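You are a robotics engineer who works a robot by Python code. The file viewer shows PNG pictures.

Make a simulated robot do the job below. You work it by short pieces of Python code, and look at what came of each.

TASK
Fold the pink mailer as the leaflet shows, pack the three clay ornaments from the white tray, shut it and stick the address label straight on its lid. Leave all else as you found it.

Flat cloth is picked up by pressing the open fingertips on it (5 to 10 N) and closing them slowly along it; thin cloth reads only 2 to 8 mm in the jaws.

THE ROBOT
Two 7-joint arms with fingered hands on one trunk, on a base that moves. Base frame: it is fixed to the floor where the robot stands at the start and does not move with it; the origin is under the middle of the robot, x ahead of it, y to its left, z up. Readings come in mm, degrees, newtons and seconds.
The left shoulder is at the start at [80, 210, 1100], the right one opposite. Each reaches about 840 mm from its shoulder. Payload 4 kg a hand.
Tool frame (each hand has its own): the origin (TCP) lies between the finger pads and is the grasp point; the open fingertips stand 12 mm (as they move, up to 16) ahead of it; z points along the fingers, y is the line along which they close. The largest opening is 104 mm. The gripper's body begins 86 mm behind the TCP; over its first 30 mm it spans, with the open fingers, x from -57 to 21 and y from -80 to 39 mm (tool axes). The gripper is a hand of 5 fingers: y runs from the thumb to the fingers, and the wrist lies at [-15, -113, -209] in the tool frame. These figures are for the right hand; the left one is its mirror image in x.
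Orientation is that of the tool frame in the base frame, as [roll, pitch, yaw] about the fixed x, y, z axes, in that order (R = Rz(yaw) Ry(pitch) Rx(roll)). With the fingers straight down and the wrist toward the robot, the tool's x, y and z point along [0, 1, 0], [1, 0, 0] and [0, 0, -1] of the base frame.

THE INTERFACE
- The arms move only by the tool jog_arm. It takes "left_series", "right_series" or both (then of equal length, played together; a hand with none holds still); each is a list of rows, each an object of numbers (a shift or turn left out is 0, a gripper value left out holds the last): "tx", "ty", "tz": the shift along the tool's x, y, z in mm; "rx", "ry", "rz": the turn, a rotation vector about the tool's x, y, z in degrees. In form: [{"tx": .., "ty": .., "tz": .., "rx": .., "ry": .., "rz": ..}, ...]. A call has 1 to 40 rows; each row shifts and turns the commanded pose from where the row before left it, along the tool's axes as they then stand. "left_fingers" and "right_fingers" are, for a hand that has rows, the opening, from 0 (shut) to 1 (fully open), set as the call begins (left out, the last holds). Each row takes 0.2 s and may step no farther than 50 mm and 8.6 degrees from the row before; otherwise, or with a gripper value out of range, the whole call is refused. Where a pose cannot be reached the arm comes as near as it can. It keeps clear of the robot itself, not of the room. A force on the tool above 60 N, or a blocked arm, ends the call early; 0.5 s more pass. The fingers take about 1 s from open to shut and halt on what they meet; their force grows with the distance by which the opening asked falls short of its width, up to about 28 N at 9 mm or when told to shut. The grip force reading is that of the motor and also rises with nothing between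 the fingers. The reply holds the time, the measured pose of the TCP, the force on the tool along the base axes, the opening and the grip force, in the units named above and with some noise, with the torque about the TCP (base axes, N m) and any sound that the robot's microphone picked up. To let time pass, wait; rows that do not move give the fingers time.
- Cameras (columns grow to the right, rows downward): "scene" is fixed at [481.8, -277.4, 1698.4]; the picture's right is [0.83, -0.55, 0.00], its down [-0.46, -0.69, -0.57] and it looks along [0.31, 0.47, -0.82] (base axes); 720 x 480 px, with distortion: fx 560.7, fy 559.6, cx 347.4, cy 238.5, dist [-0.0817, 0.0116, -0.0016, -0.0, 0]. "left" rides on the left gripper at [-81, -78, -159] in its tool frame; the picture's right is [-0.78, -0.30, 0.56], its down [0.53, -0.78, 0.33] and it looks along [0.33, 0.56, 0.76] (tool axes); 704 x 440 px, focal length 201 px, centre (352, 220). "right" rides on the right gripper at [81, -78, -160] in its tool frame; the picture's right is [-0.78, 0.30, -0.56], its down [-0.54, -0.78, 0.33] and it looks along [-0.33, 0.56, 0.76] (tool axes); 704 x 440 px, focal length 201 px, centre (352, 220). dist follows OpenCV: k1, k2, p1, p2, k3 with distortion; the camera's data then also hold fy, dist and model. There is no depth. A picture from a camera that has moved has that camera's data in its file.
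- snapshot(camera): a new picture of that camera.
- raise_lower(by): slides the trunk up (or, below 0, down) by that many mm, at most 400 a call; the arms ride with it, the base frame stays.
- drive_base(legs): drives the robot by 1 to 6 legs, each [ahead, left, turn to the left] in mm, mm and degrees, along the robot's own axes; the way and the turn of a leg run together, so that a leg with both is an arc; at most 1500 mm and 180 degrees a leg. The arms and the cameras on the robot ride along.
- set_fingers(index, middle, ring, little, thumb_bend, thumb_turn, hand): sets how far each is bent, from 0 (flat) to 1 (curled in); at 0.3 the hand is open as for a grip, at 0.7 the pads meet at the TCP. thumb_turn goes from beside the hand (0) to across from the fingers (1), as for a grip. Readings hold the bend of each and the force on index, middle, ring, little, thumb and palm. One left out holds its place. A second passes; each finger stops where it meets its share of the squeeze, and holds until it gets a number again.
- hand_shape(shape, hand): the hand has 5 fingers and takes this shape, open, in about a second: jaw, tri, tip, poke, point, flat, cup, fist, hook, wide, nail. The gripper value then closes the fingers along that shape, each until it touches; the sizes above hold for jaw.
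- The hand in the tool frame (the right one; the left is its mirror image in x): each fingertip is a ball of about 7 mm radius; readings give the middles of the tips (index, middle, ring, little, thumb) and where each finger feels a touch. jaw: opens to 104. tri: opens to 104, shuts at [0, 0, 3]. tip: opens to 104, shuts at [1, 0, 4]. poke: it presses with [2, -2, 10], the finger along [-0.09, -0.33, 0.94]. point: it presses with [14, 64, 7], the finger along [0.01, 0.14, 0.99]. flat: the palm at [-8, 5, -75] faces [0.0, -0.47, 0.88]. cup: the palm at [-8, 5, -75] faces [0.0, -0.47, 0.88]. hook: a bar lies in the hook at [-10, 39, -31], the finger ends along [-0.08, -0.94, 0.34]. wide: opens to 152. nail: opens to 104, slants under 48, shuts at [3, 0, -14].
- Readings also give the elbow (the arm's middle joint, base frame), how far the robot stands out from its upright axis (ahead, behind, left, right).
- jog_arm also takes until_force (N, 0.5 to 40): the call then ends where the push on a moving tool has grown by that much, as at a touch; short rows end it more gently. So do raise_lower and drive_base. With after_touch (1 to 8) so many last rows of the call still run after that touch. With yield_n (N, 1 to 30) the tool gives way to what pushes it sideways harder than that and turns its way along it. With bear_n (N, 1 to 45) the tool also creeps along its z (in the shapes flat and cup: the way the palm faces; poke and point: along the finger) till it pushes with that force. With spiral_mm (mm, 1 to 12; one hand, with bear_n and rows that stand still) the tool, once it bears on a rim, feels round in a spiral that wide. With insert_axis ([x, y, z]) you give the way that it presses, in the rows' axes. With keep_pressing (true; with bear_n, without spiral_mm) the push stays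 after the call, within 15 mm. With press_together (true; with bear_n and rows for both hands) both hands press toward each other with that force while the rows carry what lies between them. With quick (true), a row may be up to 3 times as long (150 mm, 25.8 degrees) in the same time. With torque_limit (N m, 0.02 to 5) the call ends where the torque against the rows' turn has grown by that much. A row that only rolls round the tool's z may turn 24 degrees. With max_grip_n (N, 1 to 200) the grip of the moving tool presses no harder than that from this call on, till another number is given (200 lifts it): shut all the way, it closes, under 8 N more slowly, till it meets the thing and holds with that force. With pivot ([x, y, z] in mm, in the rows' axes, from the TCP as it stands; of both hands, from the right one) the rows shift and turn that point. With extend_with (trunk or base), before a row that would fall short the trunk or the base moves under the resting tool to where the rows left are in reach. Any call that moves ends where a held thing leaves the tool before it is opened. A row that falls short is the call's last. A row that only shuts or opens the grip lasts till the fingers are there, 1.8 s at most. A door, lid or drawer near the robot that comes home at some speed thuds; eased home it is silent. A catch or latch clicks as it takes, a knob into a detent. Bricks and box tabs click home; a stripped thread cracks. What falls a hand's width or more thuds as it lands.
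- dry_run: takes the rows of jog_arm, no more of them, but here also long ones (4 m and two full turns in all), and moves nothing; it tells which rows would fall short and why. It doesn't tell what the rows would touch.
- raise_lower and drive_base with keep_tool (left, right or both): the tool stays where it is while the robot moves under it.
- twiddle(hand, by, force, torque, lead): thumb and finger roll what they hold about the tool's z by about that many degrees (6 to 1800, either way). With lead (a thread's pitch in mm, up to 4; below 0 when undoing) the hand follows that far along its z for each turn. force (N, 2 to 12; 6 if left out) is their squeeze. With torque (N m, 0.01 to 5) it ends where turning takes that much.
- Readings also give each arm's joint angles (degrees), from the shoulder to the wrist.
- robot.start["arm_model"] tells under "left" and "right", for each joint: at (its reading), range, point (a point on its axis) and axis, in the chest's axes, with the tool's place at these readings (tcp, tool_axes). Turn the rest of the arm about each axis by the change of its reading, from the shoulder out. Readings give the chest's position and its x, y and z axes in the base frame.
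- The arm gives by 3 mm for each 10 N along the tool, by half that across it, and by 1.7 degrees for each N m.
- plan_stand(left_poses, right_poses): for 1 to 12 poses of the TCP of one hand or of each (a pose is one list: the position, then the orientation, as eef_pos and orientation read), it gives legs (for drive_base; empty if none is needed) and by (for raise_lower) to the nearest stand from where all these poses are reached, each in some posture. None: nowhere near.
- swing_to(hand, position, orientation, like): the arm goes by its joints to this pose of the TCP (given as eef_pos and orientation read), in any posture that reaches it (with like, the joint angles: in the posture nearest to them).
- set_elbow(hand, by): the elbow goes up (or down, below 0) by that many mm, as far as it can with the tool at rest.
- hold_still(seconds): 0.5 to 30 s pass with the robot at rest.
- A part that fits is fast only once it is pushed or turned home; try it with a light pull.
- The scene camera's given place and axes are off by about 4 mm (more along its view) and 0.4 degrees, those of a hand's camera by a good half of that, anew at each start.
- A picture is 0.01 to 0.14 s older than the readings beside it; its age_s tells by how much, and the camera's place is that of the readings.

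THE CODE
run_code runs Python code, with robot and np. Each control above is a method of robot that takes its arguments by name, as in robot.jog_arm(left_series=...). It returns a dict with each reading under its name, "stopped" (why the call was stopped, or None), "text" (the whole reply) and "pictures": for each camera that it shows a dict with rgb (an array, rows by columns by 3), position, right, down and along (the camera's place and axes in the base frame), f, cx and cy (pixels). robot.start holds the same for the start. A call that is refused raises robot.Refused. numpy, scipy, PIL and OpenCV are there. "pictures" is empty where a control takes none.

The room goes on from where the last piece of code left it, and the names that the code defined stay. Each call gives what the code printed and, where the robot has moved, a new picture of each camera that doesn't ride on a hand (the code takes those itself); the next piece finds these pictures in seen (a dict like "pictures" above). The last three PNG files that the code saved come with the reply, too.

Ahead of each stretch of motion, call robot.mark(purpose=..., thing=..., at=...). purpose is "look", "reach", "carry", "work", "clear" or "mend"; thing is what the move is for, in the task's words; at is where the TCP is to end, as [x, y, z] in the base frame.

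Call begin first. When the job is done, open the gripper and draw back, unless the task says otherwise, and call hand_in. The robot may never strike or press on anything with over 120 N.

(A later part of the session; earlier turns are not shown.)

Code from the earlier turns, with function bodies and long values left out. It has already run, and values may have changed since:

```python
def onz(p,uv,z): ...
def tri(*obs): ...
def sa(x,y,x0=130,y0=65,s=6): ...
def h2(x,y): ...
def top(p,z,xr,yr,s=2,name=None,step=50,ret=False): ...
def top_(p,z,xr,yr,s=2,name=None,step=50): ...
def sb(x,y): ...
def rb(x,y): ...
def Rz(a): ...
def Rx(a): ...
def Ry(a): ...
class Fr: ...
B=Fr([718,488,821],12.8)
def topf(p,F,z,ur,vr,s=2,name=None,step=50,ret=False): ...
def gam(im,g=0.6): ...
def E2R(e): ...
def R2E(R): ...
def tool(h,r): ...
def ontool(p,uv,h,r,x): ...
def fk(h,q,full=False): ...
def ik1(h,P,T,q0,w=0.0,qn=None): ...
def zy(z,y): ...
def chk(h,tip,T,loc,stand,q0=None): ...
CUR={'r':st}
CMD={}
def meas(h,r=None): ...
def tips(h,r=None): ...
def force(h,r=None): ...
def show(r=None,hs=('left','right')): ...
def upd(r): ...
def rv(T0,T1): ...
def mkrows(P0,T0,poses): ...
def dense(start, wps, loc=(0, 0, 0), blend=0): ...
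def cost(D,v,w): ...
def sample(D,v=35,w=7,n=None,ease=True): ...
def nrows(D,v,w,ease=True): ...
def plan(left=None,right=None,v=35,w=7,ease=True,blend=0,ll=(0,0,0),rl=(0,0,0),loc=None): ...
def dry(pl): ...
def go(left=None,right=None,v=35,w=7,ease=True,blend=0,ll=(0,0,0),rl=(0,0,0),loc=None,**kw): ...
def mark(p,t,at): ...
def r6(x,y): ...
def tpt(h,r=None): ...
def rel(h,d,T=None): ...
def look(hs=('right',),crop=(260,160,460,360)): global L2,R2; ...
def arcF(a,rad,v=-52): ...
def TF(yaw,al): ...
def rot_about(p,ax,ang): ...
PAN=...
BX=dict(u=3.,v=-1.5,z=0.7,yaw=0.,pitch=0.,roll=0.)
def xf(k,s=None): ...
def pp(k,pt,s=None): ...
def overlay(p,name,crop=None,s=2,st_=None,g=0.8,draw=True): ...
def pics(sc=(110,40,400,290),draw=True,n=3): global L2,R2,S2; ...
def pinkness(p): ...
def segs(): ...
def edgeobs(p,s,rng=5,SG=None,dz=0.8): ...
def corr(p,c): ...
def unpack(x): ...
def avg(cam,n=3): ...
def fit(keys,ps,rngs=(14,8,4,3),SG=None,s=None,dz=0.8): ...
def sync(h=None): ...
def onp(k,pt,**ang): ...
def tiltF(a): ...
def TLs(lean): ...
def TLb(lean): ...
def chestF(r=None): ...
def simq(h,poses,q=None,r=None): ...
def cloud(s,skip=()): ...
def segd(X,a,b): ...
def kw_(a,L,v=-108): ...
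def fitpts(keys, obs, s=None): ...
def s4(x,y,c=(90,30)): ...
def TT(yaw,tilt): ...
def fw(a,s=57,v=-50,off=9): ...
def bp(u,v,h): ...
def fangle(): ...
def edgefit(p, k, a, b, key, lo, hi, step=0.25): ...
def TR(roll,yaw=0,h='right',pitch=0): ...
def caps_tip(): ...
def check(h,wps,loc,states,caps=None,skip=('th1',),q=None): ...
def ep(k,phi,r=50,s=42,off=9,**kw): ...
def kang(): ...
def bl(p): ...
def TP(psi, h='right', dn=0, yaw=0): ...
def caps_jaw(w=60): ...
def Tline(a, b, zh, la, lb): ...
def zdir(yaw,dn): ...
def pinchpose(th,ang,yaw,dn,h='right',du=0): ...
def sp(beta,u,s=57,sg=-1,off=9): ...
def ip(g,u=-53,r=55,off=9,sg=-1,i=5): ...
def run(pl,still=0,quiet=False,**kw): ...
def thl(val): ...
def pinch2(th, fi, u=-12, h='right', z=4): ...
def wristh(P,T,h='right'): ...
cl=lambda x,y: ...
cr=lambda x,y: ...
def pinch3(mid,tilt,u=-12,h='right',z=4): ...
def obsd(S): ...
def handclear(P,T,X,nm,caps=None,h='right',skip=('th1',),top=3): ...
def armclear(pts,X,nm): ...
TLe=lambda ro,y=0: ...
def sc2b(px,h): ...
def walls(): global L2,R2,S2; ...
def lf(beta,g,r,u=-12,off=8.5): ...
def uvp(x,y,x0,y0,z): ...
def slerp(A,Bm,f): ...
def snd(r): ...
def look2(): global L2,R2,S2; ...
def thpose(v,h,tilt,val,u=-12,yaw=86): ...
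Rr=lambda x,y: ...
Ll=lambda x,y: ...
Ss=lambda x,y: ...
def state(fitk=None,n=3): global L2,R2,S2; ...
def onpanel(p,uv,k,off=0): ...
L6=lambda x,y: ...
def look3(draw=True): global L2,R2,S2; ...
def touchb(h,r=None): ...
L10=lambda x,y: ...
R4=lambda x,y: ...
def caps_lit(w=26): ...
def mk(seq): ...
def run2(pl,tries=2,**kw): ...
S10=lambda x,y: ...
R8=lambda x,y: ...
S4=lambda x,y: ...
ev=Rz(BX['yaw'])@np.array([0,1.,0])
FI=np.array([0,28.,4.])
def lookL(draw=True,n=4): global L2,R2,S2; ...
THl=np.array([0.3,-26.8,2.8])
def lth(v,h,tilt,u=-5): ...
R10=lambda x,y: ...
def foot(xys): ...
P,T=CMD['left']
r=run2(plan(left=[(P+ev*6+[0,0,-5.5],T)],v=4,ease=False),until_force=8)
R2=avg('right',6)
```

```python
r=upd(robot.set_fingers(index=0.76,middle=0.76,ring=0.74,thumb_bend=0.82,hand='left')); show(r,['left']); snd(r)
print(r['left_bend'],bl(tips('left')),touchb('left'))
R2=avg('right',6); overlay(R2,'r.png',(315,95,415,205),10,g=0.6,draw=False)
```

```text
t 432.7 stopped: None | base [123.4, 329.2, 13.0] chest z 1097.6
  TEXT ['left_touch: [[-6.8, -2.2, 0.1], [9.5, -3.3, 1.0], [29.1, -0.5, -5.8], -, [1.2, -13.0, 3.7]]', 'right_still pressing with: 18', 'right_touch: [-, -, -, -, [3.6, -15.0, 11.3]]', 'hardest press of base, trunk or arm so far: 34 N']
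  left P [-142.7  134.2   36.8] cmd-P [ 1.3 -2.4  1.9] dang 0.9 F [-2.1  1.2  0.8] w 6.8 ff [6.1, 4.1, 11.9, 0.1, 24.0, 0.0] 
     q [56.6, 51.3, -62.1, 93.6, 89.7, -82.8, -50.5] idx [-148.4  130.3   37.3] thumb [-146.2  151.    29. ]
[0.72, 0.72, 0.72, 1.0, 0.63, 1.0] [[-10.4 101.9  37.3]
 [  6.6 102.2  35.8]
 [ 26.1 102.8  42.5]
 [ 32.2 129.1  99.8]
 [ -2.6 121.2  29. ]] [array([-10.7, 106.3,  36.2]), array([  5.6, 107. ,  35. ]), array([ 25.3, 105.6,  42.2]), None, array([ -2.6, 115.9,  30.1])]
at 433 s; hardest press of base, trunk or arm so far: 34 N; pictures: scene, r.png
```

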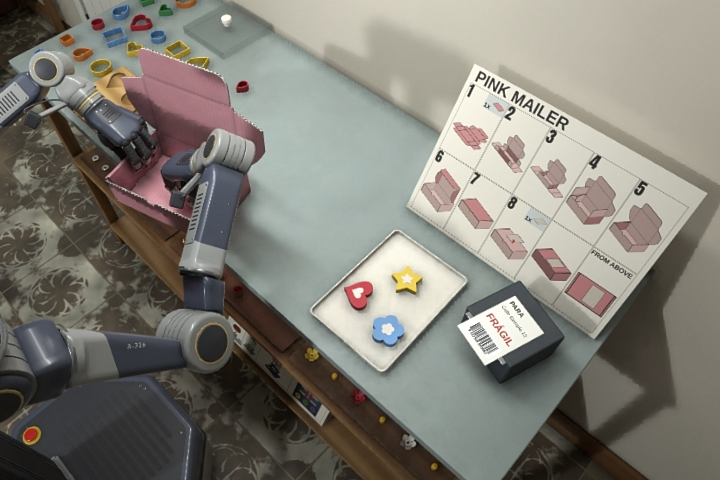

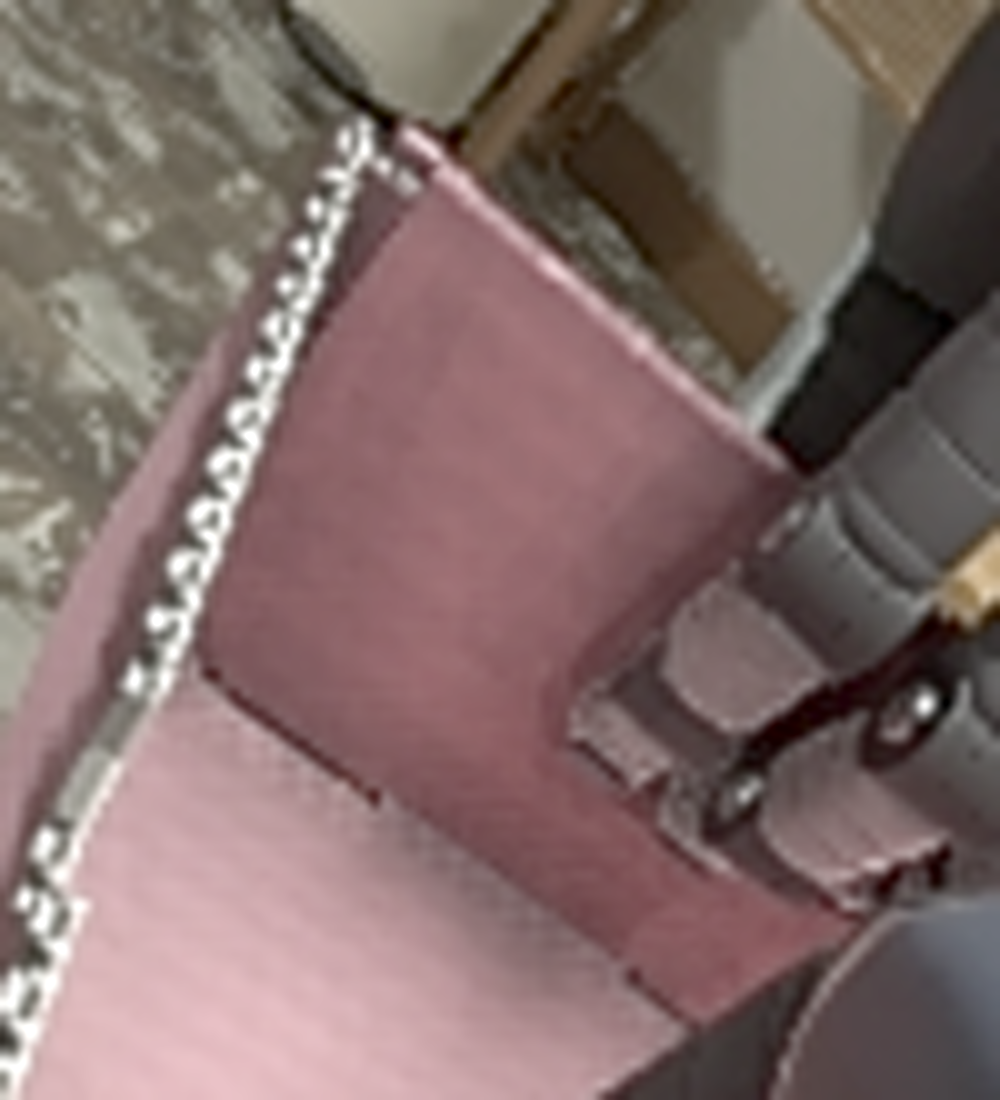

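```python
mark('work','pink mailer: press the left tabs into their slots',meas('left')[0]+[0,0,-2])
r=upd(robot.set_fingers(little=0.90,hand='left')); snd(r)
print(r['left_bend'],r['left_finger forces'],force('left'),bl(tips('left')),touchb('left'))
R2=avg('right',6); overlay(R2,'r.png',(315,95,415,205),10,g=0.6,draw=False)
```

```text
[0.72, 0.72, 0.72, 0.93, 0.63, 1.0] [5.8, 4.2, 11.1, 0.0, 23.6, 0.1] [-1.4  2.3 -0.1] [[-10.7 100.8  37.6]
 [  7.2 102.3  36.2]
 [ 24.8 102.8  42.3]
 [ 31.4 129.8  87. ]
 [ -3.4 120.7  30.5]] [array([ -9.8, 106.2,  37.9]), array([  7.3, 106.4,  36.1]), array([ 23.9, 107.6,  41.8]), None, array([ -3.4, 115.8,  30.1])]
at 434 s; hardest press of base, trunk or arm so far: 34 N; pictures: scene, r.png
```

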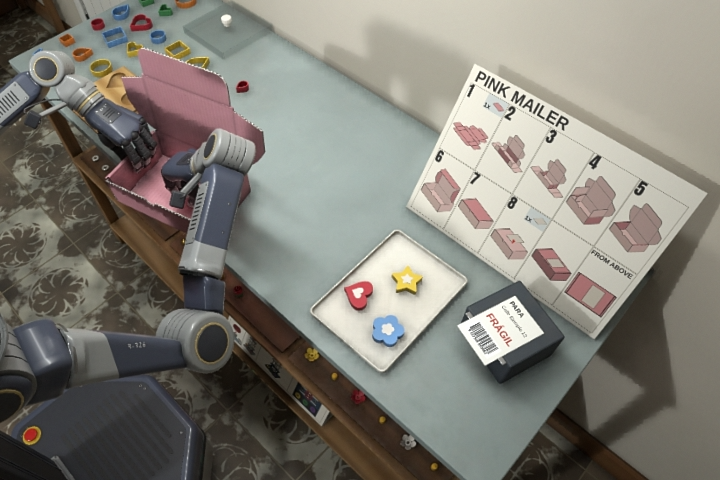

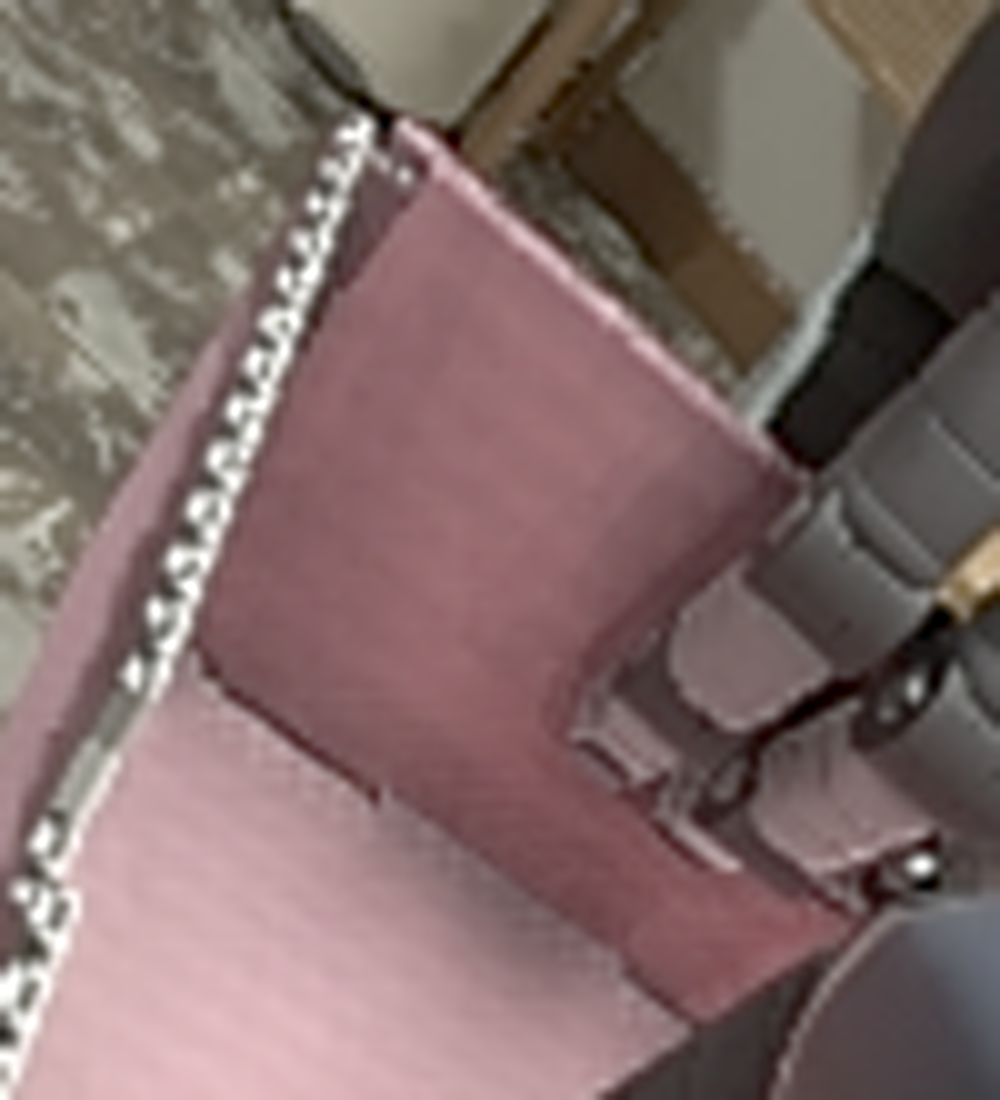

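```python
P,T=CMD['left']
r=run2(plan(left=[(P+[0,0,-8],T)],v=2,ease=False),still=1); snd(r)
print(r['left_bend'],r['left_finger forces'],force('left'),bl(tips('left')),touchb('left'))
R2=avg('right',6); overlay(R2,'r.png',(315,95,415,205),10,g=0.6,draw=False)
```

```text
t 434.7 stopped: None | base [123.5, 329.2, 13.0] chest z 1099.8
  TEXT ['left_touch: [[-7.6, -1.6, -0.7], [9.5, -2.1, 0.9], [25.5, -1.1, -5.9], [37.8, -0.8, -36.2], [0.0, -12.6, 3.9]]', 'right_still pressing with: 18', 'right_touch: [-, -, -, -, [2.9, -14.1, 11.9]]', "left joints allow a turn about the tool's z of: [140.0, -120.0]", 'hardest press of base, trunk or arm so far: 34 N']
  left P [-140.7  134.6   38.5] cmd-P [-0.8 -2.8 -7.8] dang 0.6 F [-0.7  3.7 11.9] w 6.4 ff [6.5, 5.0, 12.0, 0.4, 27.5, 0.1] 
     q [56.7, 51.0, -62.1, 93.4, 89.4, -82.5, -51.0] idx [-146.9  129.3   38.9] thumb [-144.1  150.2   31.2]
[0.72, 0.72, 0.73, 0.92, 0.63, 1.0] [6.5, 5.0, 12.0, 0.4, 27.5, 0.1] [-0.7  3.7 11.9] [[ -9.2 100.5  38.9]
 [  8.7 102.1  37.6]
 [ 22.3 102.2  44.6]
 [ 32.8 128.7  87.9]
 [ -0.8 119.9  31.2]] [array([ -9.4, 105.8,  38.8]), array([  7.7, 105.7,  37.1]), array([ 23.7, 106.2,  44. ]), array([ 36. , 112.9,  73.6]), array([ -1.7, 115.3,  31.7])]
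at 435 s; hardest press of base, trunk or arm so far: 34 N; pictures: scene, r.png
```

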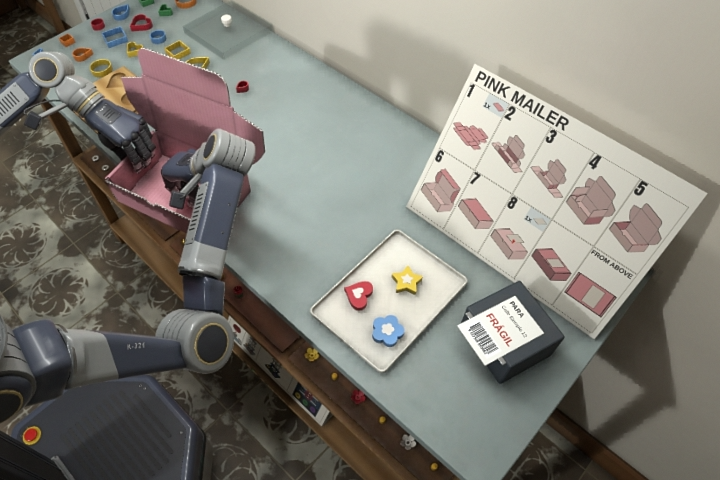

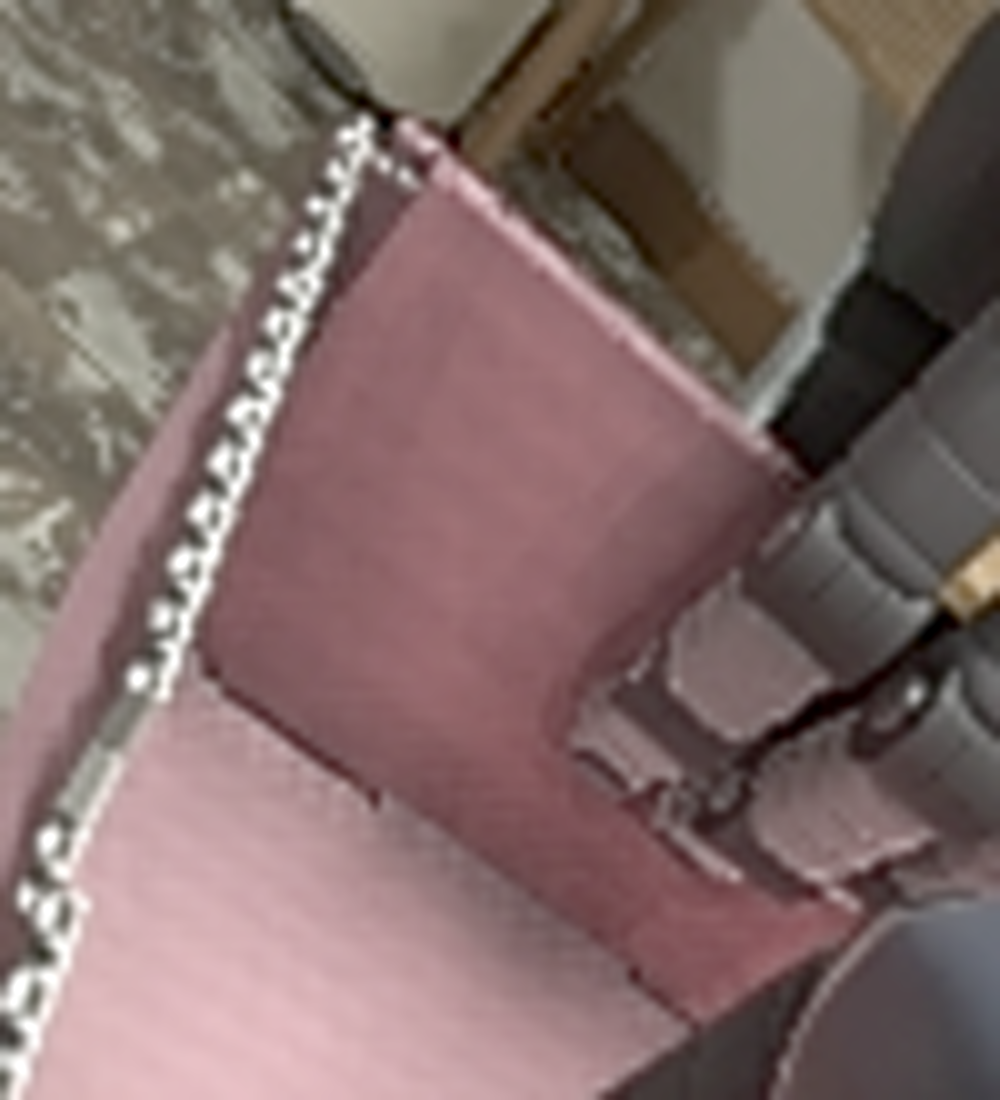

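```python
P,T=CMD['left']; piv=np.array([0,-7,2.]); c=P+T@piv
T2=TT(-90,7)
r=run2(plan(left=[(c+[0,0,-1],T2)],v=3,w=2.0,ease=False,loc=piv),still=1); snd(r)
print(r['left_bend'],r['left_finger forces'],force('left'),touchb('left'))
r=upd(robot.set_fingers(index=0.70,middle=0.70,ring=0.695,thumb_bend=0.60,hand='left')); snd(r)
print(r['left_bend'],r['left_finger forces'],force('left'),bl(tips('left')),touchb('left'))
R2=avg('right',6); overlay(R2,'r.png',(315,95,415,205),10,g=0.6,draw=False)
```

```text
t 435.9 stopped: None | base [123.3, 329.1, 13.0] chest z 1098.5
  TEXT ['left_touch: [[-7.0, -1.5, -1.8], [10.1, -2.6, 1.2], [27.5, -1.4, -4.3], [37.0, -3.7, -34.5], [0.6, -12.0, 3.2]]', 'right_still pressing with: 18', 'right_touch: [-, -, -, -, [2.8, -13.5, 11.9]]', "left joints allow a turn about the tool's z of: [140.0, -110.0]", 'hardest press of base, trunk or arm so far: 34 N']
  left P [-141.4  133.6   35.9] cmd-P [ 0.1 -2.2 -7. ] dang 1.1 F [-5.4  3.4 14. ] w 6.1 ff [6.8, 5.0, 12.4, 13.5, 23.2, 0.1] 
     q [54.0, 54.6, -63.4, 94.4, 85.6, -83.5, -46.1] idx [-147.   130.2   36.5] thumb [-145.   149.9   30.4]
[0.72, 0.72, 0.73, 0.91, 0.64, 1.0] [6.8, 5.0, 12.4, 13.5, 23.2, 0.1] [-5.4  3.4 14. ] [array([ -9.8, 105. ,  37.4]), array([  7.4, 105.6,  34.6]), array([ 24.7, 105. ,  40.5]), array([ 33.7, 110.9,  70.3]), array([ -2. , 114.8,  31.3])]
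  >> ['heard: click, click']
[0.7, 0.71, 0.7, 0.9, 0.62, 1.0] [0.0, 1.1, 0.0, 15.2, 0.0, 0.0] [-2.7  3.9 13.3] [[ -8.4  94.6  33.7]
 [  9.4  98.2  34.7]
 [ 28.5  96.   39.4]
 [ 30.  125.4  84.2]
 [ -0.1 125.9  29.5]] [None, array([  8.8, 104.5,  33.9]), None, array([ 35.1, 111.6,  70.4]), None]
at 437 s; hardest press of base, trunk or arm so far: 34 N; pictures: scene, r.png
```

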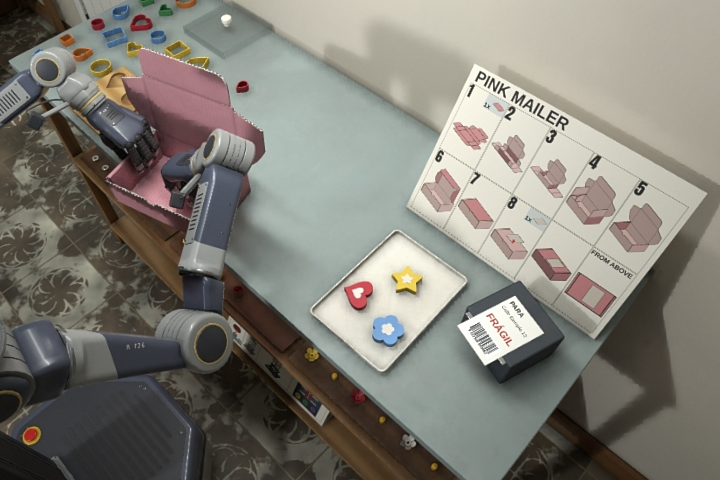

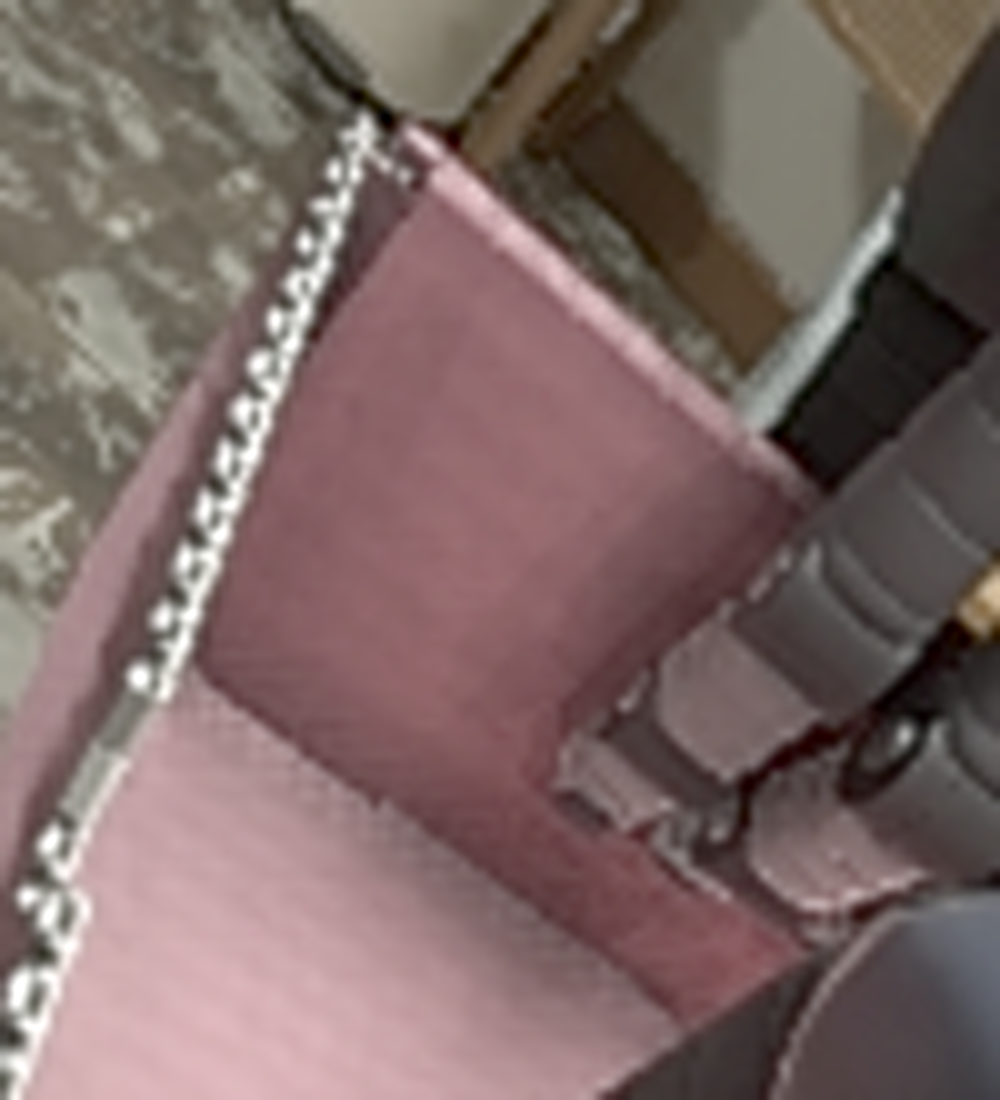

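```python
BX.update(oL=90,rL=90,iL=90,eFL=90,eKL=90,oR=90,rR=90,iR=90)
BX0=dict(BX)
for k in ('wL','wR'):
    sg=1 if k=='wL' else -1
    PAN[k]=(PAN[k][0],PAN[k][1],PAN[k][2],np.array([[143,102*sg],[149,117*sg],[160,132*sg],[176,146*sg],[202,162*sg],[252,162*sg],[273,102*sg]],float))
BX.update(u=-68,v=22,yaw=0)
st_=dict(K=91,tuck=105,wL=120)
s=dict(BX); s.update(st_); X,nm=cloud(s)
for yaw in (50,60,70):
  for tilt in (7,):
    for u in (-18,-28):
        P,T=bp(u,-18,14),TT(yaw,tilt)
        q,e,pts=simq('right',dense(CMD['right'],[(P,T)])[::10]+[(P,T)])[-1]
        print(yaw,tilt,u,q.round(0),handclear(P,T,X,nm,caps_jaw(10),'right',('th1','ix1','mi1','ri1','th2','ix2','mi2','li1'),top=4),'|',armclear(pts,X,nm))
def tuckwp(t,G=62,r=45,vv=88,yaw=15,h='left',K=88):
    # index behind the tuck, thumb in front of the lid below the crease
    sg=1 if h=='left' else -1
    I=onp('tuck',(280+r,sg*vv,-8.5),tuck=t,K=K)
    def f(d): return np.linalg.norm(onp('lid',(280-d,sg*vv,8.5),K=K)-I)-G
    from scipy.optimize import brentq
    d=brentq(f,0,110); Th=onp('lid',(280-d,sg*vv,8.5),K=K)
    y=(I-Th)/G; z=Rz(BX['yaw']+sg*yaw)@np.array([0,-sg,0.]); z=z-y*(z@y); z/=np.linalg.norm(z)
    T=np.array([np.cross(y,z),y,z]).T
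    return ((I+Th)/2,T),d
LOC=np.array([0,0,4.])
for yaw in (10,20):
    w=[tuckwp(t,yaw=yaw)[0] for t in (0,30,60,90,105)]
    print([round(tuckwp(t,yaw=yaw)[1]) for t in (0,30,60,90,105)])
    check('left',w,LOC,[dict(K=88,tuck=t) for t in (0,30,60,90,105)],caps=caps_jaw(31),skip=('th1','ix1'))
BX.update(BX0)
```

```text
50 7 -18 [ 11.  42. -43.  90.  38. -76.  -9.] th1-tab 1 ix1-tab 4 mi1-tab 4 ri1-tab 8 | wr-tuck 30, wh-tuck 51
50 7 -28 [ 11.  40. -43.  93.  37. -77.  -8.] th1-tab 1 ix1-tab 4 mi1-tab 4 th3-F 4 | wr-iR 37, wh-tuck 60
60 7 -18 [ 12.  44. -42.  86.  48. -77. -21.] th1-tab 1 ix1-tab 4 mi1-tab 4 ri1-tab 8 | wr-tuck 20, wh-tuck 38
60 7 -28 [ 12.  43. -42.  88.  47. -77. -20.] th1-tab 1 ix1-tab 4 mi1-tab 4 ri1-tab 8 | wr-tuck 28, wh-tuck 46
70 7 -18 [ 12.  47. -41.  81.  57. -79. -32.] th1-tab 1 ix1-tab 4 mi1-tab 4 ri1-tab 8 | wr-tuck 11, wh-tuck 24
70 7 -28 [ 12.  46. -42.  83.  56. -79. -31.] th1-tab 1 ix1-tab 4 mi1-tab 4 ri1-tab 8 | wr-tuck 18, wh-tuck 32
[15, 18, 26, 42, 53]
[ 12. 110. 224.] [ 26.  51. -27.  48. 142. -75. -72.] e0 | ix2-tuck 2 th3-wL 2 th2-wL 2 | wh-mould 27, fore-mould 36
[ -0. 110. 222.] [ 21.  57. -22.  33. 146. -93. -95.] e0 | th3-wL 0 th2-wL 2 ix2-tuck 3 | wh-mould 12, wr-mould 27
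[-10. 110. 212.] [  16.   68.  -21.   10.  146. -114. -117.] e0 | th3-wL -2 th2-wL 0 ix2-tuck 4 | wh-mould 4, wr-mould 19
[-16. 110. 194.] [  11.   75.  -33.    2.  153. -115. -133.] e115 | th3-wL -5 th2-wL 0 ix2-tuck 6 | wr-wL 3, wh-wL 25
[-17. 110. 182.] [  10.   75.  -40.    2.  160. -115. -135.] e127 | th3-wL -6 th2-wL -1 mi1-tuck 5 | wr-wL -9, fore-wL 7
[15, 18, 26, 42, 53]
[ 12. 110. 224.] [ 30.  45. -28.  61. 137. -63. -72.] e0 | ix2-tuck 1 th2-wL 6 mi1-tuck 9 | wh-mould 38, fore-mould 40
[ -0. 110. 222.] [ 24.  47. -21.  49. 144. -80. -97.] e0 | ix2-tuck 2 th2-wL 5 mi1-tuck 9 | wh-mould 9, fore-mould 19
[-10. 110. 212.] [  19.   55.  -19.   31.  146. -101. -116.] e0 | th2-wL 3 ix2-tuck 3 th3-wL 4 | wh-mould -8, wr-mould 6
[-16. 110. 194.] [  16.   65.  -23.   10.  148. -115. -132.] e12 | th3-wL 0 b3-mould 1 th2-wL 1 | wh-mould -21, wr-mould -6
[-17. 110. 182.] [  14.   68.  -28.    2.  152. -115. -136.] e34 | b3-mould -9 th3-wL 0 th2-wL 1 | wh-mould -27, wr-mould -12
at 437 s; hardest press of base, trunk or arm so far: 34 N; pictures: none, as the robot has not moved
```

```python
print(FI,THl,LOC)
show()
pics(sc=(60,40,340,280))
```

```text
[ 0. 28.  4.] [  0.3 -26.8   2.8] [0. 0. 4.]
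t 437.2 stopped: None | base [123.4, 329.2, 13.0] chest z 1098.5
  TEXT ['left_touch: [-, [9.6, -1.2, 3.0], -, [36.8, -3.3, -33.4], -]', 'right_still pressing with: 18', 'right_touch: [-, -, -, -, [3.0, -13.6, 12.0]]', 'heard: click, click', 'hardest press of base, trunk or arm so far: 34 N']
  left P [-139.7  134.6   36.8] cmd-P [-1.7 -3.2 -7.9] dang 1.6 F [-2.7  3.9 13.3] w 16.3 ff [0.0, 1.1, 0.0, 15.2, 0.0, 0.0] 
     q [54.6, 54.2, -63.3, 95.1, 85.0, -82.9, -45.9] idx [-144.4  123.7   33.7] thumb [-145.   156.2   29.5]
  right P [-117.2    9.5   14.9] cmd-P [ 1.2  1.9 -6.1] dang 0.1 F [ 1.2 -3.4 16.3] w 6.4 ff [0.0, 0.1, 0.1, 0.1, 17.1, 0.1] 
     q [8.3, 53.7, -40.8, 68.9, 74.3, -91.0, -60.8] idx [-125.2   19.6   12.4] thumb [-115.    -0.8   10.9]
at 437 s; hardest press of base, trunk or arm so far: 34 N; pictures: s.png, l.png, r.png
```

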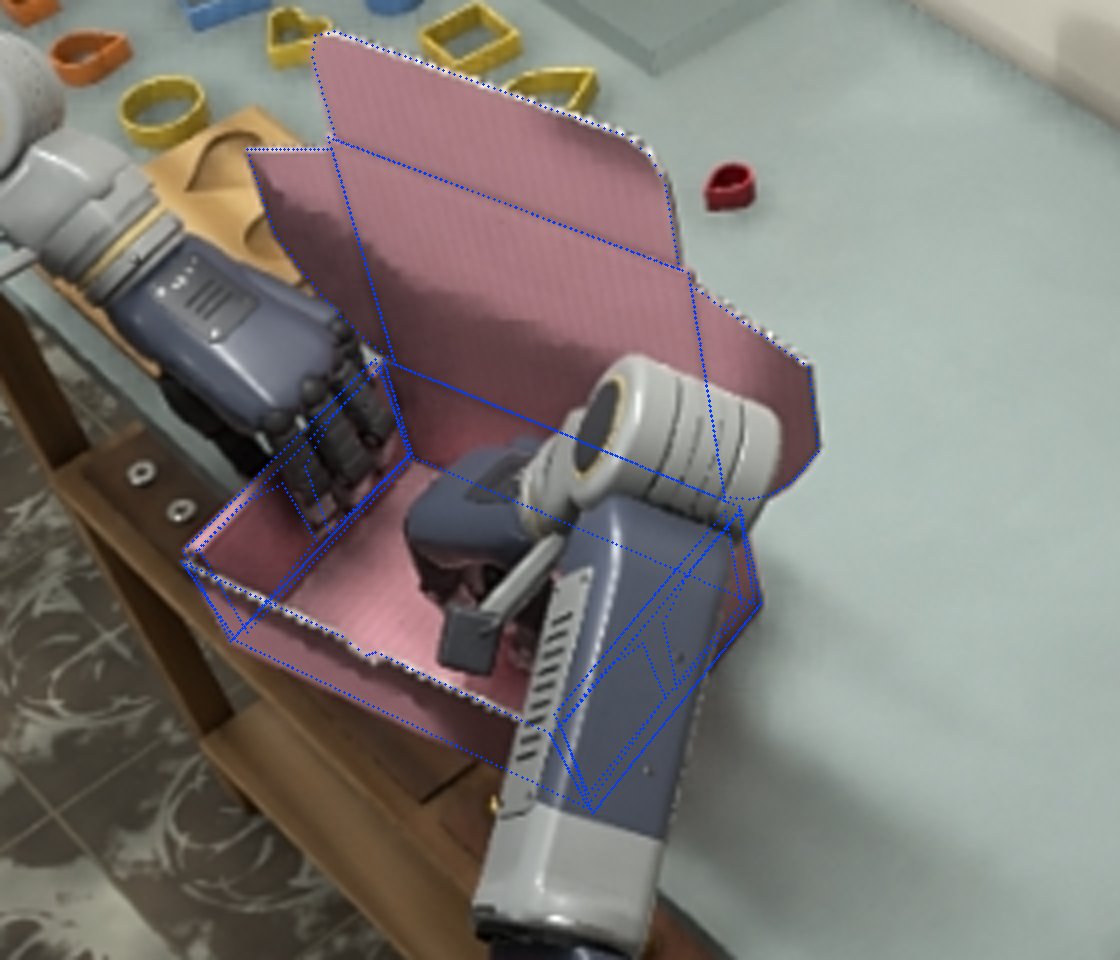

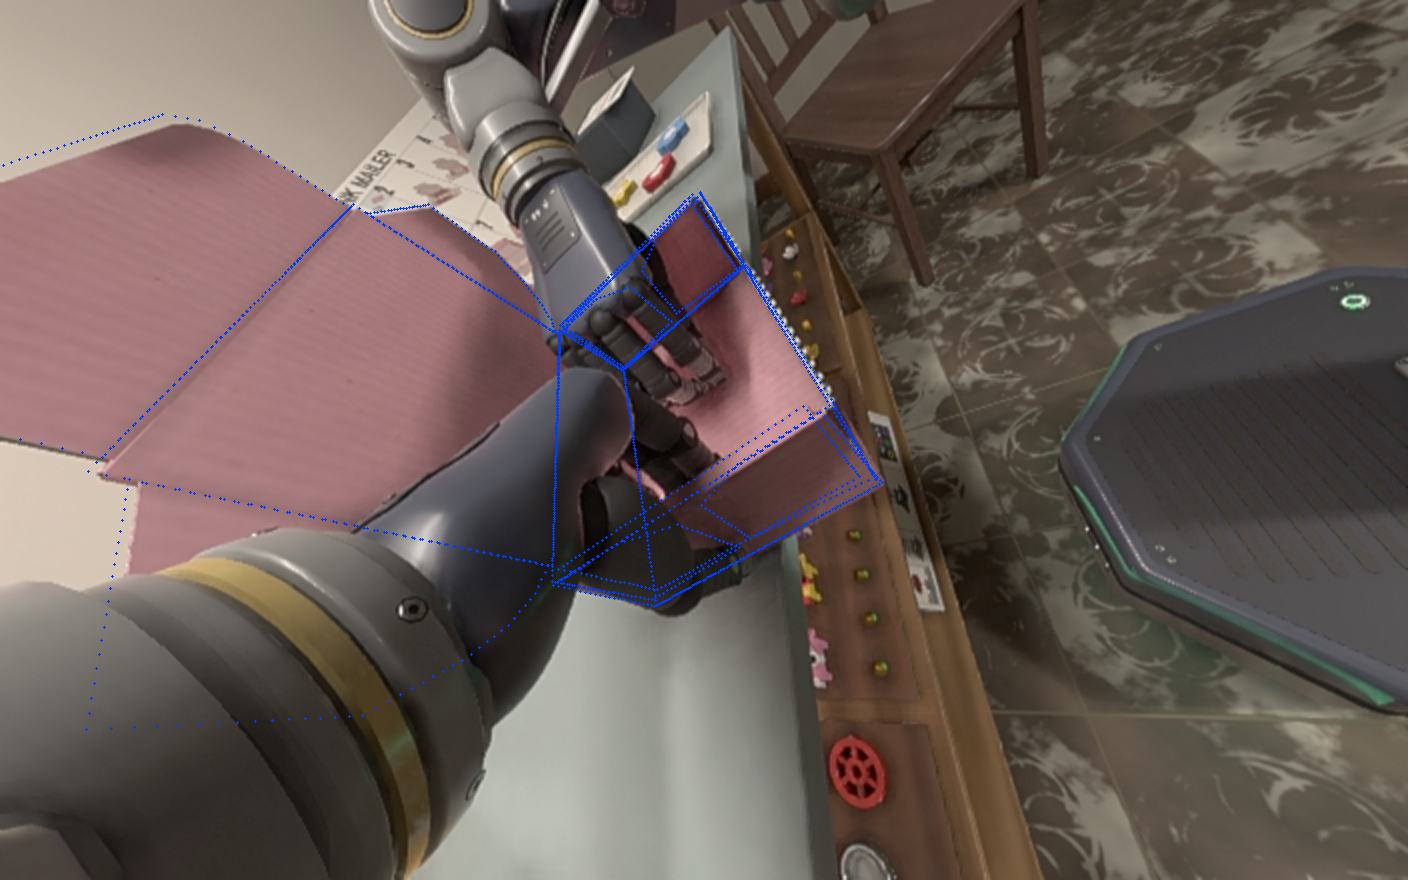

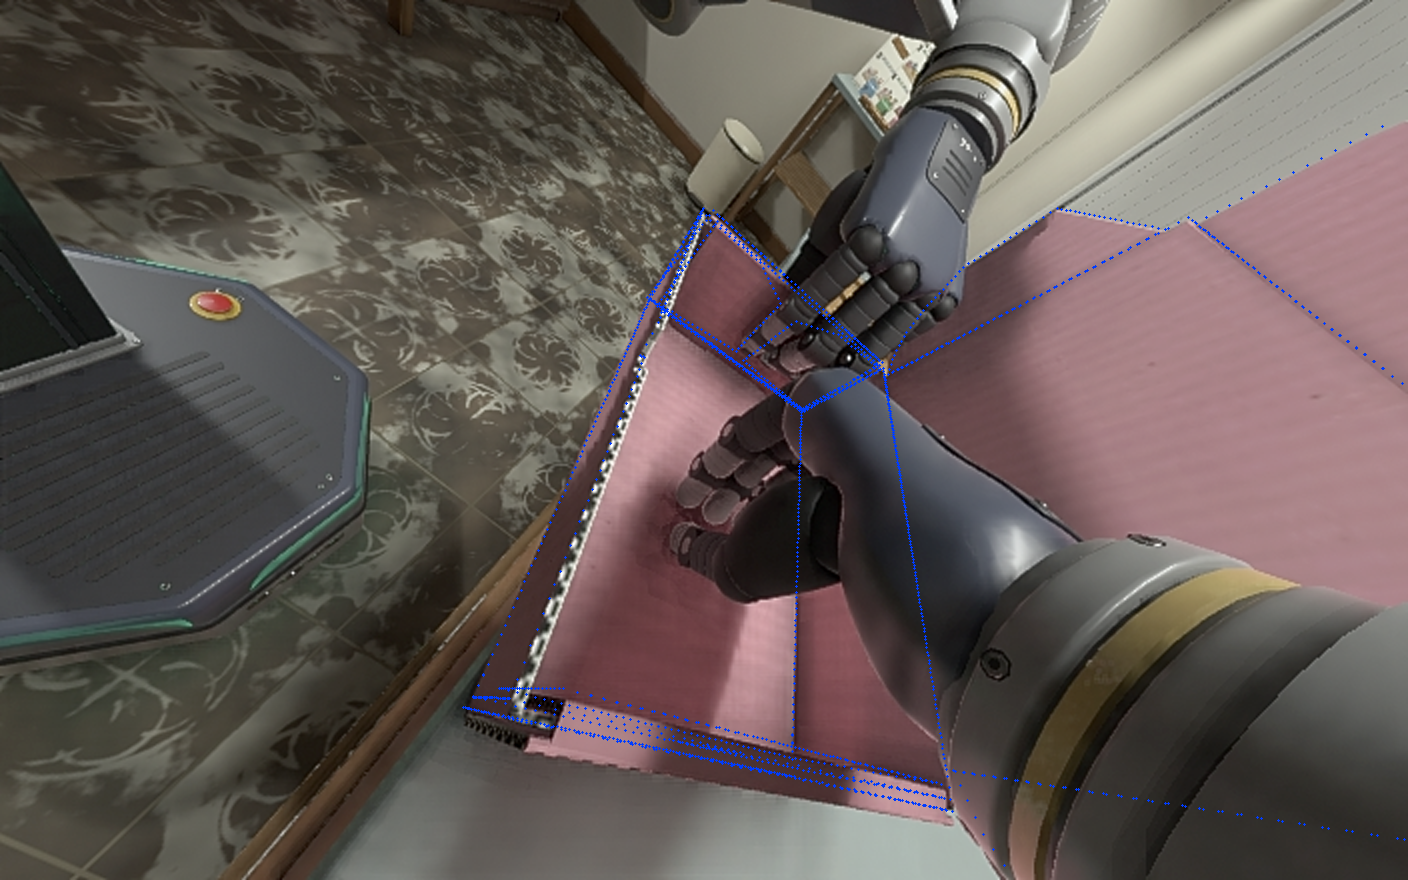

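```python
for yaw in (10,20,30):
  for G in (62,):
    print('--- yaw',yaw,'G',G)
    ts=[0,20,40,60,80,100,120]
    wps=[];sts=[]
    for t in ts:
        try:
            wp,d=tuckwp(t,G=G,r=45,vv=88,yaw=yaw,h='left',K=87.5); wps.append(wp); sts.append(dict(tuck=t,K=87.5)); print('t',t,'d %.0f'%d,end='; ')
        except Exception as e: print(t,e)
    print()
    check('left',wps,LOC,sts,caps=caps_jaw(G/2),skip=('th1','ix1'))
```

```text
--- yaw 10 G 62
t 0 d 15; t 20 d 17; t 40 d 20; t 60 d 26; t 80 d 35; t 100 d 49; t 120 d 67; 
[-56. 142. 224.] [ 44.  30. -33.  83. 134. -57. -66.] e0 | ix2-tuck 2 th3-wL 2 th2-wL 2 | wh-mould 32, wr-wL 38
[-64. 140. 224.] [ 40.  32. -29.  77. 139. -67. -83.] e0 | th3-wL 1 th2-wL 2 ix2-tuck 2 | wh-mould 17, wr-mould 32
[-71. 138. 220.] [ 37.  35. -27.  71. 142. -78. -97.] e0 | th3-wL 0 th2-wL 1 ix2-tuck 3 | wh-mould 9, fore-mould 22
[-77. 136. 212.] [  35.   38.  -26.   64.  143.  -87. -108.] e0 | th3-wL -2 th2-wL 0 ix2-tuck 4 | wh-mould 4, fore-mould 16
[-82. 135. 201.] [  34.   41.  -26.   59.  143.  -95. -116.] e0 | th3-wL -5 th2-wL 0 ix2-tuck 5 | wh-mould 0, fore-mould 11
[-84. 134. 186.] [  33.   41.  -26.   56.  142.  -99. -121.] e0 | th3-wL -6 th2-wL 0 mi1-tuck 6 | wh-mould -11, fore-mould 2
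[-83. 134. 170.] [  34.   39.  -26.   55.  142.  -99. -121.] e0 | b3-mould -7 th3-wL -5 th2-wL 0 | wh-mould -31, wr-mould -16
--- yaw 20 G 62
t 0 d 15; t 20 d 17; t 40 d 20; t 60 d 26; t 80 d 35; t 100 d 49; t 120 d 67; 
[-56. 142. 224.] [ 48.  26. -36.  92. 125. -48. -65.] e0 | ix2-tuck 1 th2-wL 6 mi1-tuck 9 | wr-wL 46, wh-mould 54
[-64. 140. 224.] [ 43.  26. -31.  87. 134. -57. -86.] e0 | ix2-tuck 1 th2-wL 6 mi1-tuck 9 | wh-mould 29, wr-wL 42
[-71. 138. 220.] [  40.   28.  -28.   79.  141.  -69. -102.] e0 | ix2-tuck 2 th2-wL 4 th3-wL 8 | wh-mould 6, wr-mould 21
[-77. 136. 212.] [  37.   31.  -26.   72.  143.  -80. -113.] e0 | th2-wL 3 ix2-tuck 3 th3-wL 4 | wh-mould -8, wr-mould 6
[-82. 135. 201.] [  35.   34.  -26.   66.  144.  -88. -121.] e0 | th3-wL 1 th2-wL 1 ix2-tuck 4 | wh-mould -16, fore-mould -2
[-84. 134. 186.] [  35.   35.  -26.   62.  144.  -93. -126.] e0 | b3-mould -5 th3-wL 0 th2-wL 1 | wh-mould -28, wr-mould -13
[-83. 134. 170.] [  35.   33.  -26.   61.  144.  -93. -126.] e0 | b3-mould -24 th3-wL 1 th2-wL 1 | wh-mould -47, wr-mould -32
--- yaw 30 G 62
t 0 d 15; t 20 d 17; t 40 d 20; t 60 d 26; t 80 d 35; t 100 d 49; t 120 d 67; 
[-56. 142. 224.] [ 51.  22. -39. 100. 115. -38. -62.] e0 | ix2-tuck 0 mi1-tuck 7 mi2-tuck 8 | wr-wL 56, wh-mould 78
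[-64. 140. 224.] [ 45.  19. -33.  95. 130. -47. -89.] e0 | ix2-tuck 1 mi1-tuck 7 mi2-tuck 8 | wh-mould 48, wr-wL 52
[-71. 138. 220.] [  41.   21.  -29.   87.  140.  -60. -108.] e0 | ix2-tuck 0 th2-lid 7 mi1-tuck 7 | wh-mould 15, wr-mould 30
[-77. 136. 212.] [  38.   25.  -27.   79.  145.  -72. -120.] e0 | ix2-tuck 1 th2-wL 6 mi1-tuck 8 | wh-mould -13, wr-mould 1
[-82. 135. 201.] [  37.   28.  -27.   71.  146.  -82. -128.] e0 | b3-mould -9 ix2-tuck 2 th2-lid 4 | wh-mould -32, wr-mould -17
[-84. 134. 186.] [  36.   29.  -27.   67.  147.  -87. -132.] e0 | b3-mould -23 th2-wL 3 ix2-tuck 4 | wh-mould -46, wr-mould -31
[-83. 134. 170.] [  36.   27.  -27.   67.  146.  -87. -132.] e0 | b3-mould -34 mi1-tuck 2 ri1-tuck 3 | wh-mould -58, wr-mould -43
at 437 s; hardest press of base, trunk or arm so far: 34 N; pictures: none, as the robot has not moved
```

```python
from scipy.optimize import brentq
def HS(h,pitch,yaw,roll):
    # hand from the side. roll 0: cup-holding (y=+u), 90: palm down (y up). pitch: fingers point down by it. yaw: fingers point toward the far side
    sg=1 if h=='left' else -1
    z=np.array([0,-sg,0.]); y=np.array([np.cos(np.radians(roll)),0,np.sin(np.radians(roll))])
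    T=np.array([np.cross(y,z),y,z]).T
    return Rz(BX['yaw'])@Rz(sg*yaw)@Rx(sg*pitch)@T
def digits(h,val):
    w=7.5+52*val; z=2.5+4.5*np.sin(np.pi*val)-1.5*val; sx=1 if h=='right' else -1
    return np.array([6*sx,w-0.5,z+1.2]),np.array([0,-w,z])
def tuck2(t,h='left',val=0.47,r=47,vth=86,pitch=20,yaw=8,K=87.5,roll=None,gap=0):
    sg=1 if h=='left' else -1; I,Th=digits(h,val)
    s=dict(BX); s.update(tuck=t,K=K); Ml=np.linalg.inv(xf('lid',s))
    def pose(ro):
        T=HS(h,pitch,yaw,ro); dv=(Ml[:3,:3]@T@(I-Th))
        Ip=onp('tuck',(280+r,sg*vth+dv[1],-9),tuck=t,K=K); P=Ip-T@I
        th=Ml[:3,:3]@(P+T@Th)+Ml[:3,3]
        return P,T,th
    if roll is None: roll=brentq(lambda ro:pose(ro)[2][2]-9-gap,50,170)
    P,T,th=pose(roll); return (P,T),roll,th
def wing2(a,h='left',val=0.41,r=41,s_=48,pitch=5,yaw=0,K=87.5,roll=0):
    sg=1 if h=='left' else -1; I,Th=digits(h,val); k='wL' if h=='left' else 'wR'
    T=HS(h,pitch,yaw,roll); p=onp(k,(140.5+s_,sg*(102+r),-9),**{k:a,'K':K}); return (p-T@Th,T)
import copy
def withbox(b,du=0):
    class C:
        def __enter__(s):
            s.b=dict(BX); s.r=CUR['r']; BX.update(b); r=dict(CUR['r']); r['chest position']=np.array(r['chest position'])+B.R@np.array([du,0,0]); CUR['r']=r
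        def __exit__(s,*a): BX.clear(); BX.update(s.b); CUR['r']=s.r
    return C()
for b,du in ((dict(u=-66,v=15,yaw=5),0),(dict(u=-70,v=15,yaw=0),80)):
  with withbox(b,du):
    print('=====',b,du)
    wps=[];sts=[]
    for t in (0,30,60):
        wp,ro,th=tuck2(t); wps.append(wp); sts.append(dict(tuck=t,K=87.5)); print(t,'roll %.0f'%ro,th.round(0),end='; ')
    for t in (90,120):
        wp,ro,th=tuck2(t,roll=ro); wps.append(wp); sts.append(dict(tuck=t,K=87.5)); print(t,'roll %.0f'%ro,th.round(0),end='; ')
    print()
    q=check('left',wps,(0,0,0),sts,caps=caps_jaw(32),skip=('th1','ix1'))
    for h,k in (('left','wL'),('right','wR')):
        print(h,'wing')
        As=(0,45,90,135)
        check(h,[wing2(a,h) for a in As],(0,0,0),[{k:a,'tuck':68,'K':87.5} for a in As],caps=caps_jaw(29),skip=('th1',))
```

```text
===== {'u': -66, 'v': 15, 'yaw': 5} 0
0 roll 68 [269.  86.   9.]; 30 roll 91 [266.  86.   9.]; 60 roll 111 [259.  86.   9.]; 90 roll 111 [237.  86.  20.]; 120 roll 111 [212.  86.  18.]; 
[ 10. 105. 229.] [ 33.  53. -33.  62. 125. -64. -55.] e0 | ix2-tuck 0 th2-wL 3 th3-wL 12 | wr-wL 47, fore-mould 87
[ -2. 102. 228.] [ 29.  58. -28.  51. 130. -80. -79.] e0 | th2-wL 2 ix2-tuck 4 th3-wL 8 | wr-wL 45, fore-mould 85
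[-13. 100. 219.] [ 25.  63. -28.  40. 131. -95. -99.] e0 | th2-wL 1 th3-wL 2 ix2-tuck 8 | wr-wL 43, wh-wL 90
[-25.  99. 197.] [  27.   59.  -28.   44.  130.  -95. -100.] e0 | mi1-tuck 8 th3-wL 9 th2-wL 12 | wr-wL 39, fore-mould 76
[-24.  99. 172.] [  26.   58.  -28.   41.  129.  -96. -103.] e0 | ri1-tuck 0 mi1-tuck 0 li1-lid 2 | wr-wL 38, wh-mould 54
left wing
[ 35. 174. 118.] [ 44.  48. -44.  59. 112. -56.   8.] e0 | th2-wL 0 th3-wL 20 b2-mould 40 | wh-mould 26, wr-mould 36
[  4. 165. 119.] [ 50.  43. -47.  69. 108. -55.  13.] e0 | th2-wL 12 th3-wL 33 ix1-wL 40 | wh-mould 27, wr-mould 37
[-12. 137. 120.] [ 51.  40. -50.  77. 104. -52.  17.] e0 | ix1-wL 10 mi1-wL 11 ri1-wL 15 | wh-mould 28, wr-mould 38
[ -4. 106. 120.] [ 47.  40. -51.  77. 103. -48.  19.] e0 | ix1-lid 14 mi1-lid 15 ri1-lid 16 | wh-mould 28, wr-mould 41
right wing
[  61. -124.  118.] [ 18.  50. -14.  47.  94. -66.   5.] e0 | th2-wR 0 th3-wR 20 ix1-wR 59 | wh-tray 43, fore-tray 54
[  29. -121.  119.] [ 21.  43. -16.  59.  92. -66.  11.] e0 | th2-wR 12 th3-wR 33 ix1-lid 40 | wh-tray 45, fore-tray 54
[  9. -96. 120.] [ 20.  39. -17.  67.  89. -64.  15.] e0 | ix1-lid 10 mi1-lid 11 ri1-wR 15 | wh-tray 54, fore-tab 55
[ 11. -64. 120.] [ 17.  38. -18.  67.  88. -60.  16.] e0 | ix1-lid 14 mi1-lid 15 ri1-lid 16 | fore-tab 54, wh-tab 58
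===== {'u': -70, 'v': 15, 'yaw': 0} 80
0 roll 68 [269.  86.   9.]; 30 roll 91 [266.  86.   9.]; 60 roll 111 [259.  86.   9.]; 90 roll 111 [237.  86.  20.]; 120 roll 111 [212.  86.  18.]; 
[ 14.  98. 229.] [ 43.  46. -39.  79. 125. -65. -49.] e0 | ix2-tuck 0 th2-wL 3 th3-wL 12 | wr-wL 47, fore-mould 65
[  1.  96. 228.] [ 37.  49. -34.  69. 132. -80. -72.] e0 | th2-wL 2 ix2-tuck 4 th3-wL 8 | wr-wL 45, fore-mould 59
[-10.  95. 219.] [ 33.  53. -33.  62. 134. -93. -90.] e0 | th2-wL 1 th3-wL 2 ix2-tuck 8 | wr-wL 43, fore-mould 62
[-21.  95. 197.] [ 35.  49. -33.  64. 133. -94. -92.] e0 | mi1-tuck 8 th3-wL 9 th2-wL 12 | wr-wL 39, fore-mould 49
[-21.  95. 172.] [ 35.  48. -34.  62. 132. -96. -95.] e0 | ri1-tuck 0 mi1-tuck 0 li1-lid 2 | fore-mould 37, wr-wL 38
left wing
[ 45. 164. 118.] [ 55.  41. -50.  74. 110. -61.  12.] e0 | th2-wL 0 th3-wL 20 b2-mould 40 | wh-mould 26, fore-mould 27
[ 13. 159. 119.] [ 61.  37. -52.  82. 107. -62.  16.] e0 | th2-wL 12 th3-wL 33 ix1-wL 40 | wh-mould 27, fore-mould 31
[ -5. 132. 120.] [ 63.  32. -55.  89. 102. -61.  19.] e0 | ix1-wL 10 mi1-wL 11 ri1-wL 15 | wh-mould 28, fore-mould 35
[  0. 101. 120.] [ 60.  32. -57.  90. 100. -56.  21.] e0 | ix1-lid 14 mi1-lid 15 ri1-lid 16 | wh-mould 28, fore-mould 33
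right wing
[  45. -134.  118.] [ 28.  29. -17.  82.  85. -66.  20.] e0 | th2-wR 0 th3-wR 20 ix1-wR 59 | fore-tab 38, wh-tray 42
[  13. -129.  119.] [ 30.  23. -17.  89.  83. -67.  22.] e0 | th2-wR 12 th3-wR 33 ix1-lid 40 | wh-tray 45, fore-tab 46
[  -5. -102.  120.] [ 28.  19. -19.  95.  80. -65.  25.] e0 | ix1-lid 10 mi1-lid 11 ri1-wR 15 | fore-tab 51, wh-tray 56
[  0. -71. 120.] [ 25.  19. -21.  95.  78. -60.  26.] e0 | ix1-lid 14 mi1-lid 15 ri1-lid 16 | fore-tab 49, wh-tab 58
at 437 s; hardest press of base, trunk or arm so far: 34 N; pictures: none, as the robot has not moved
```

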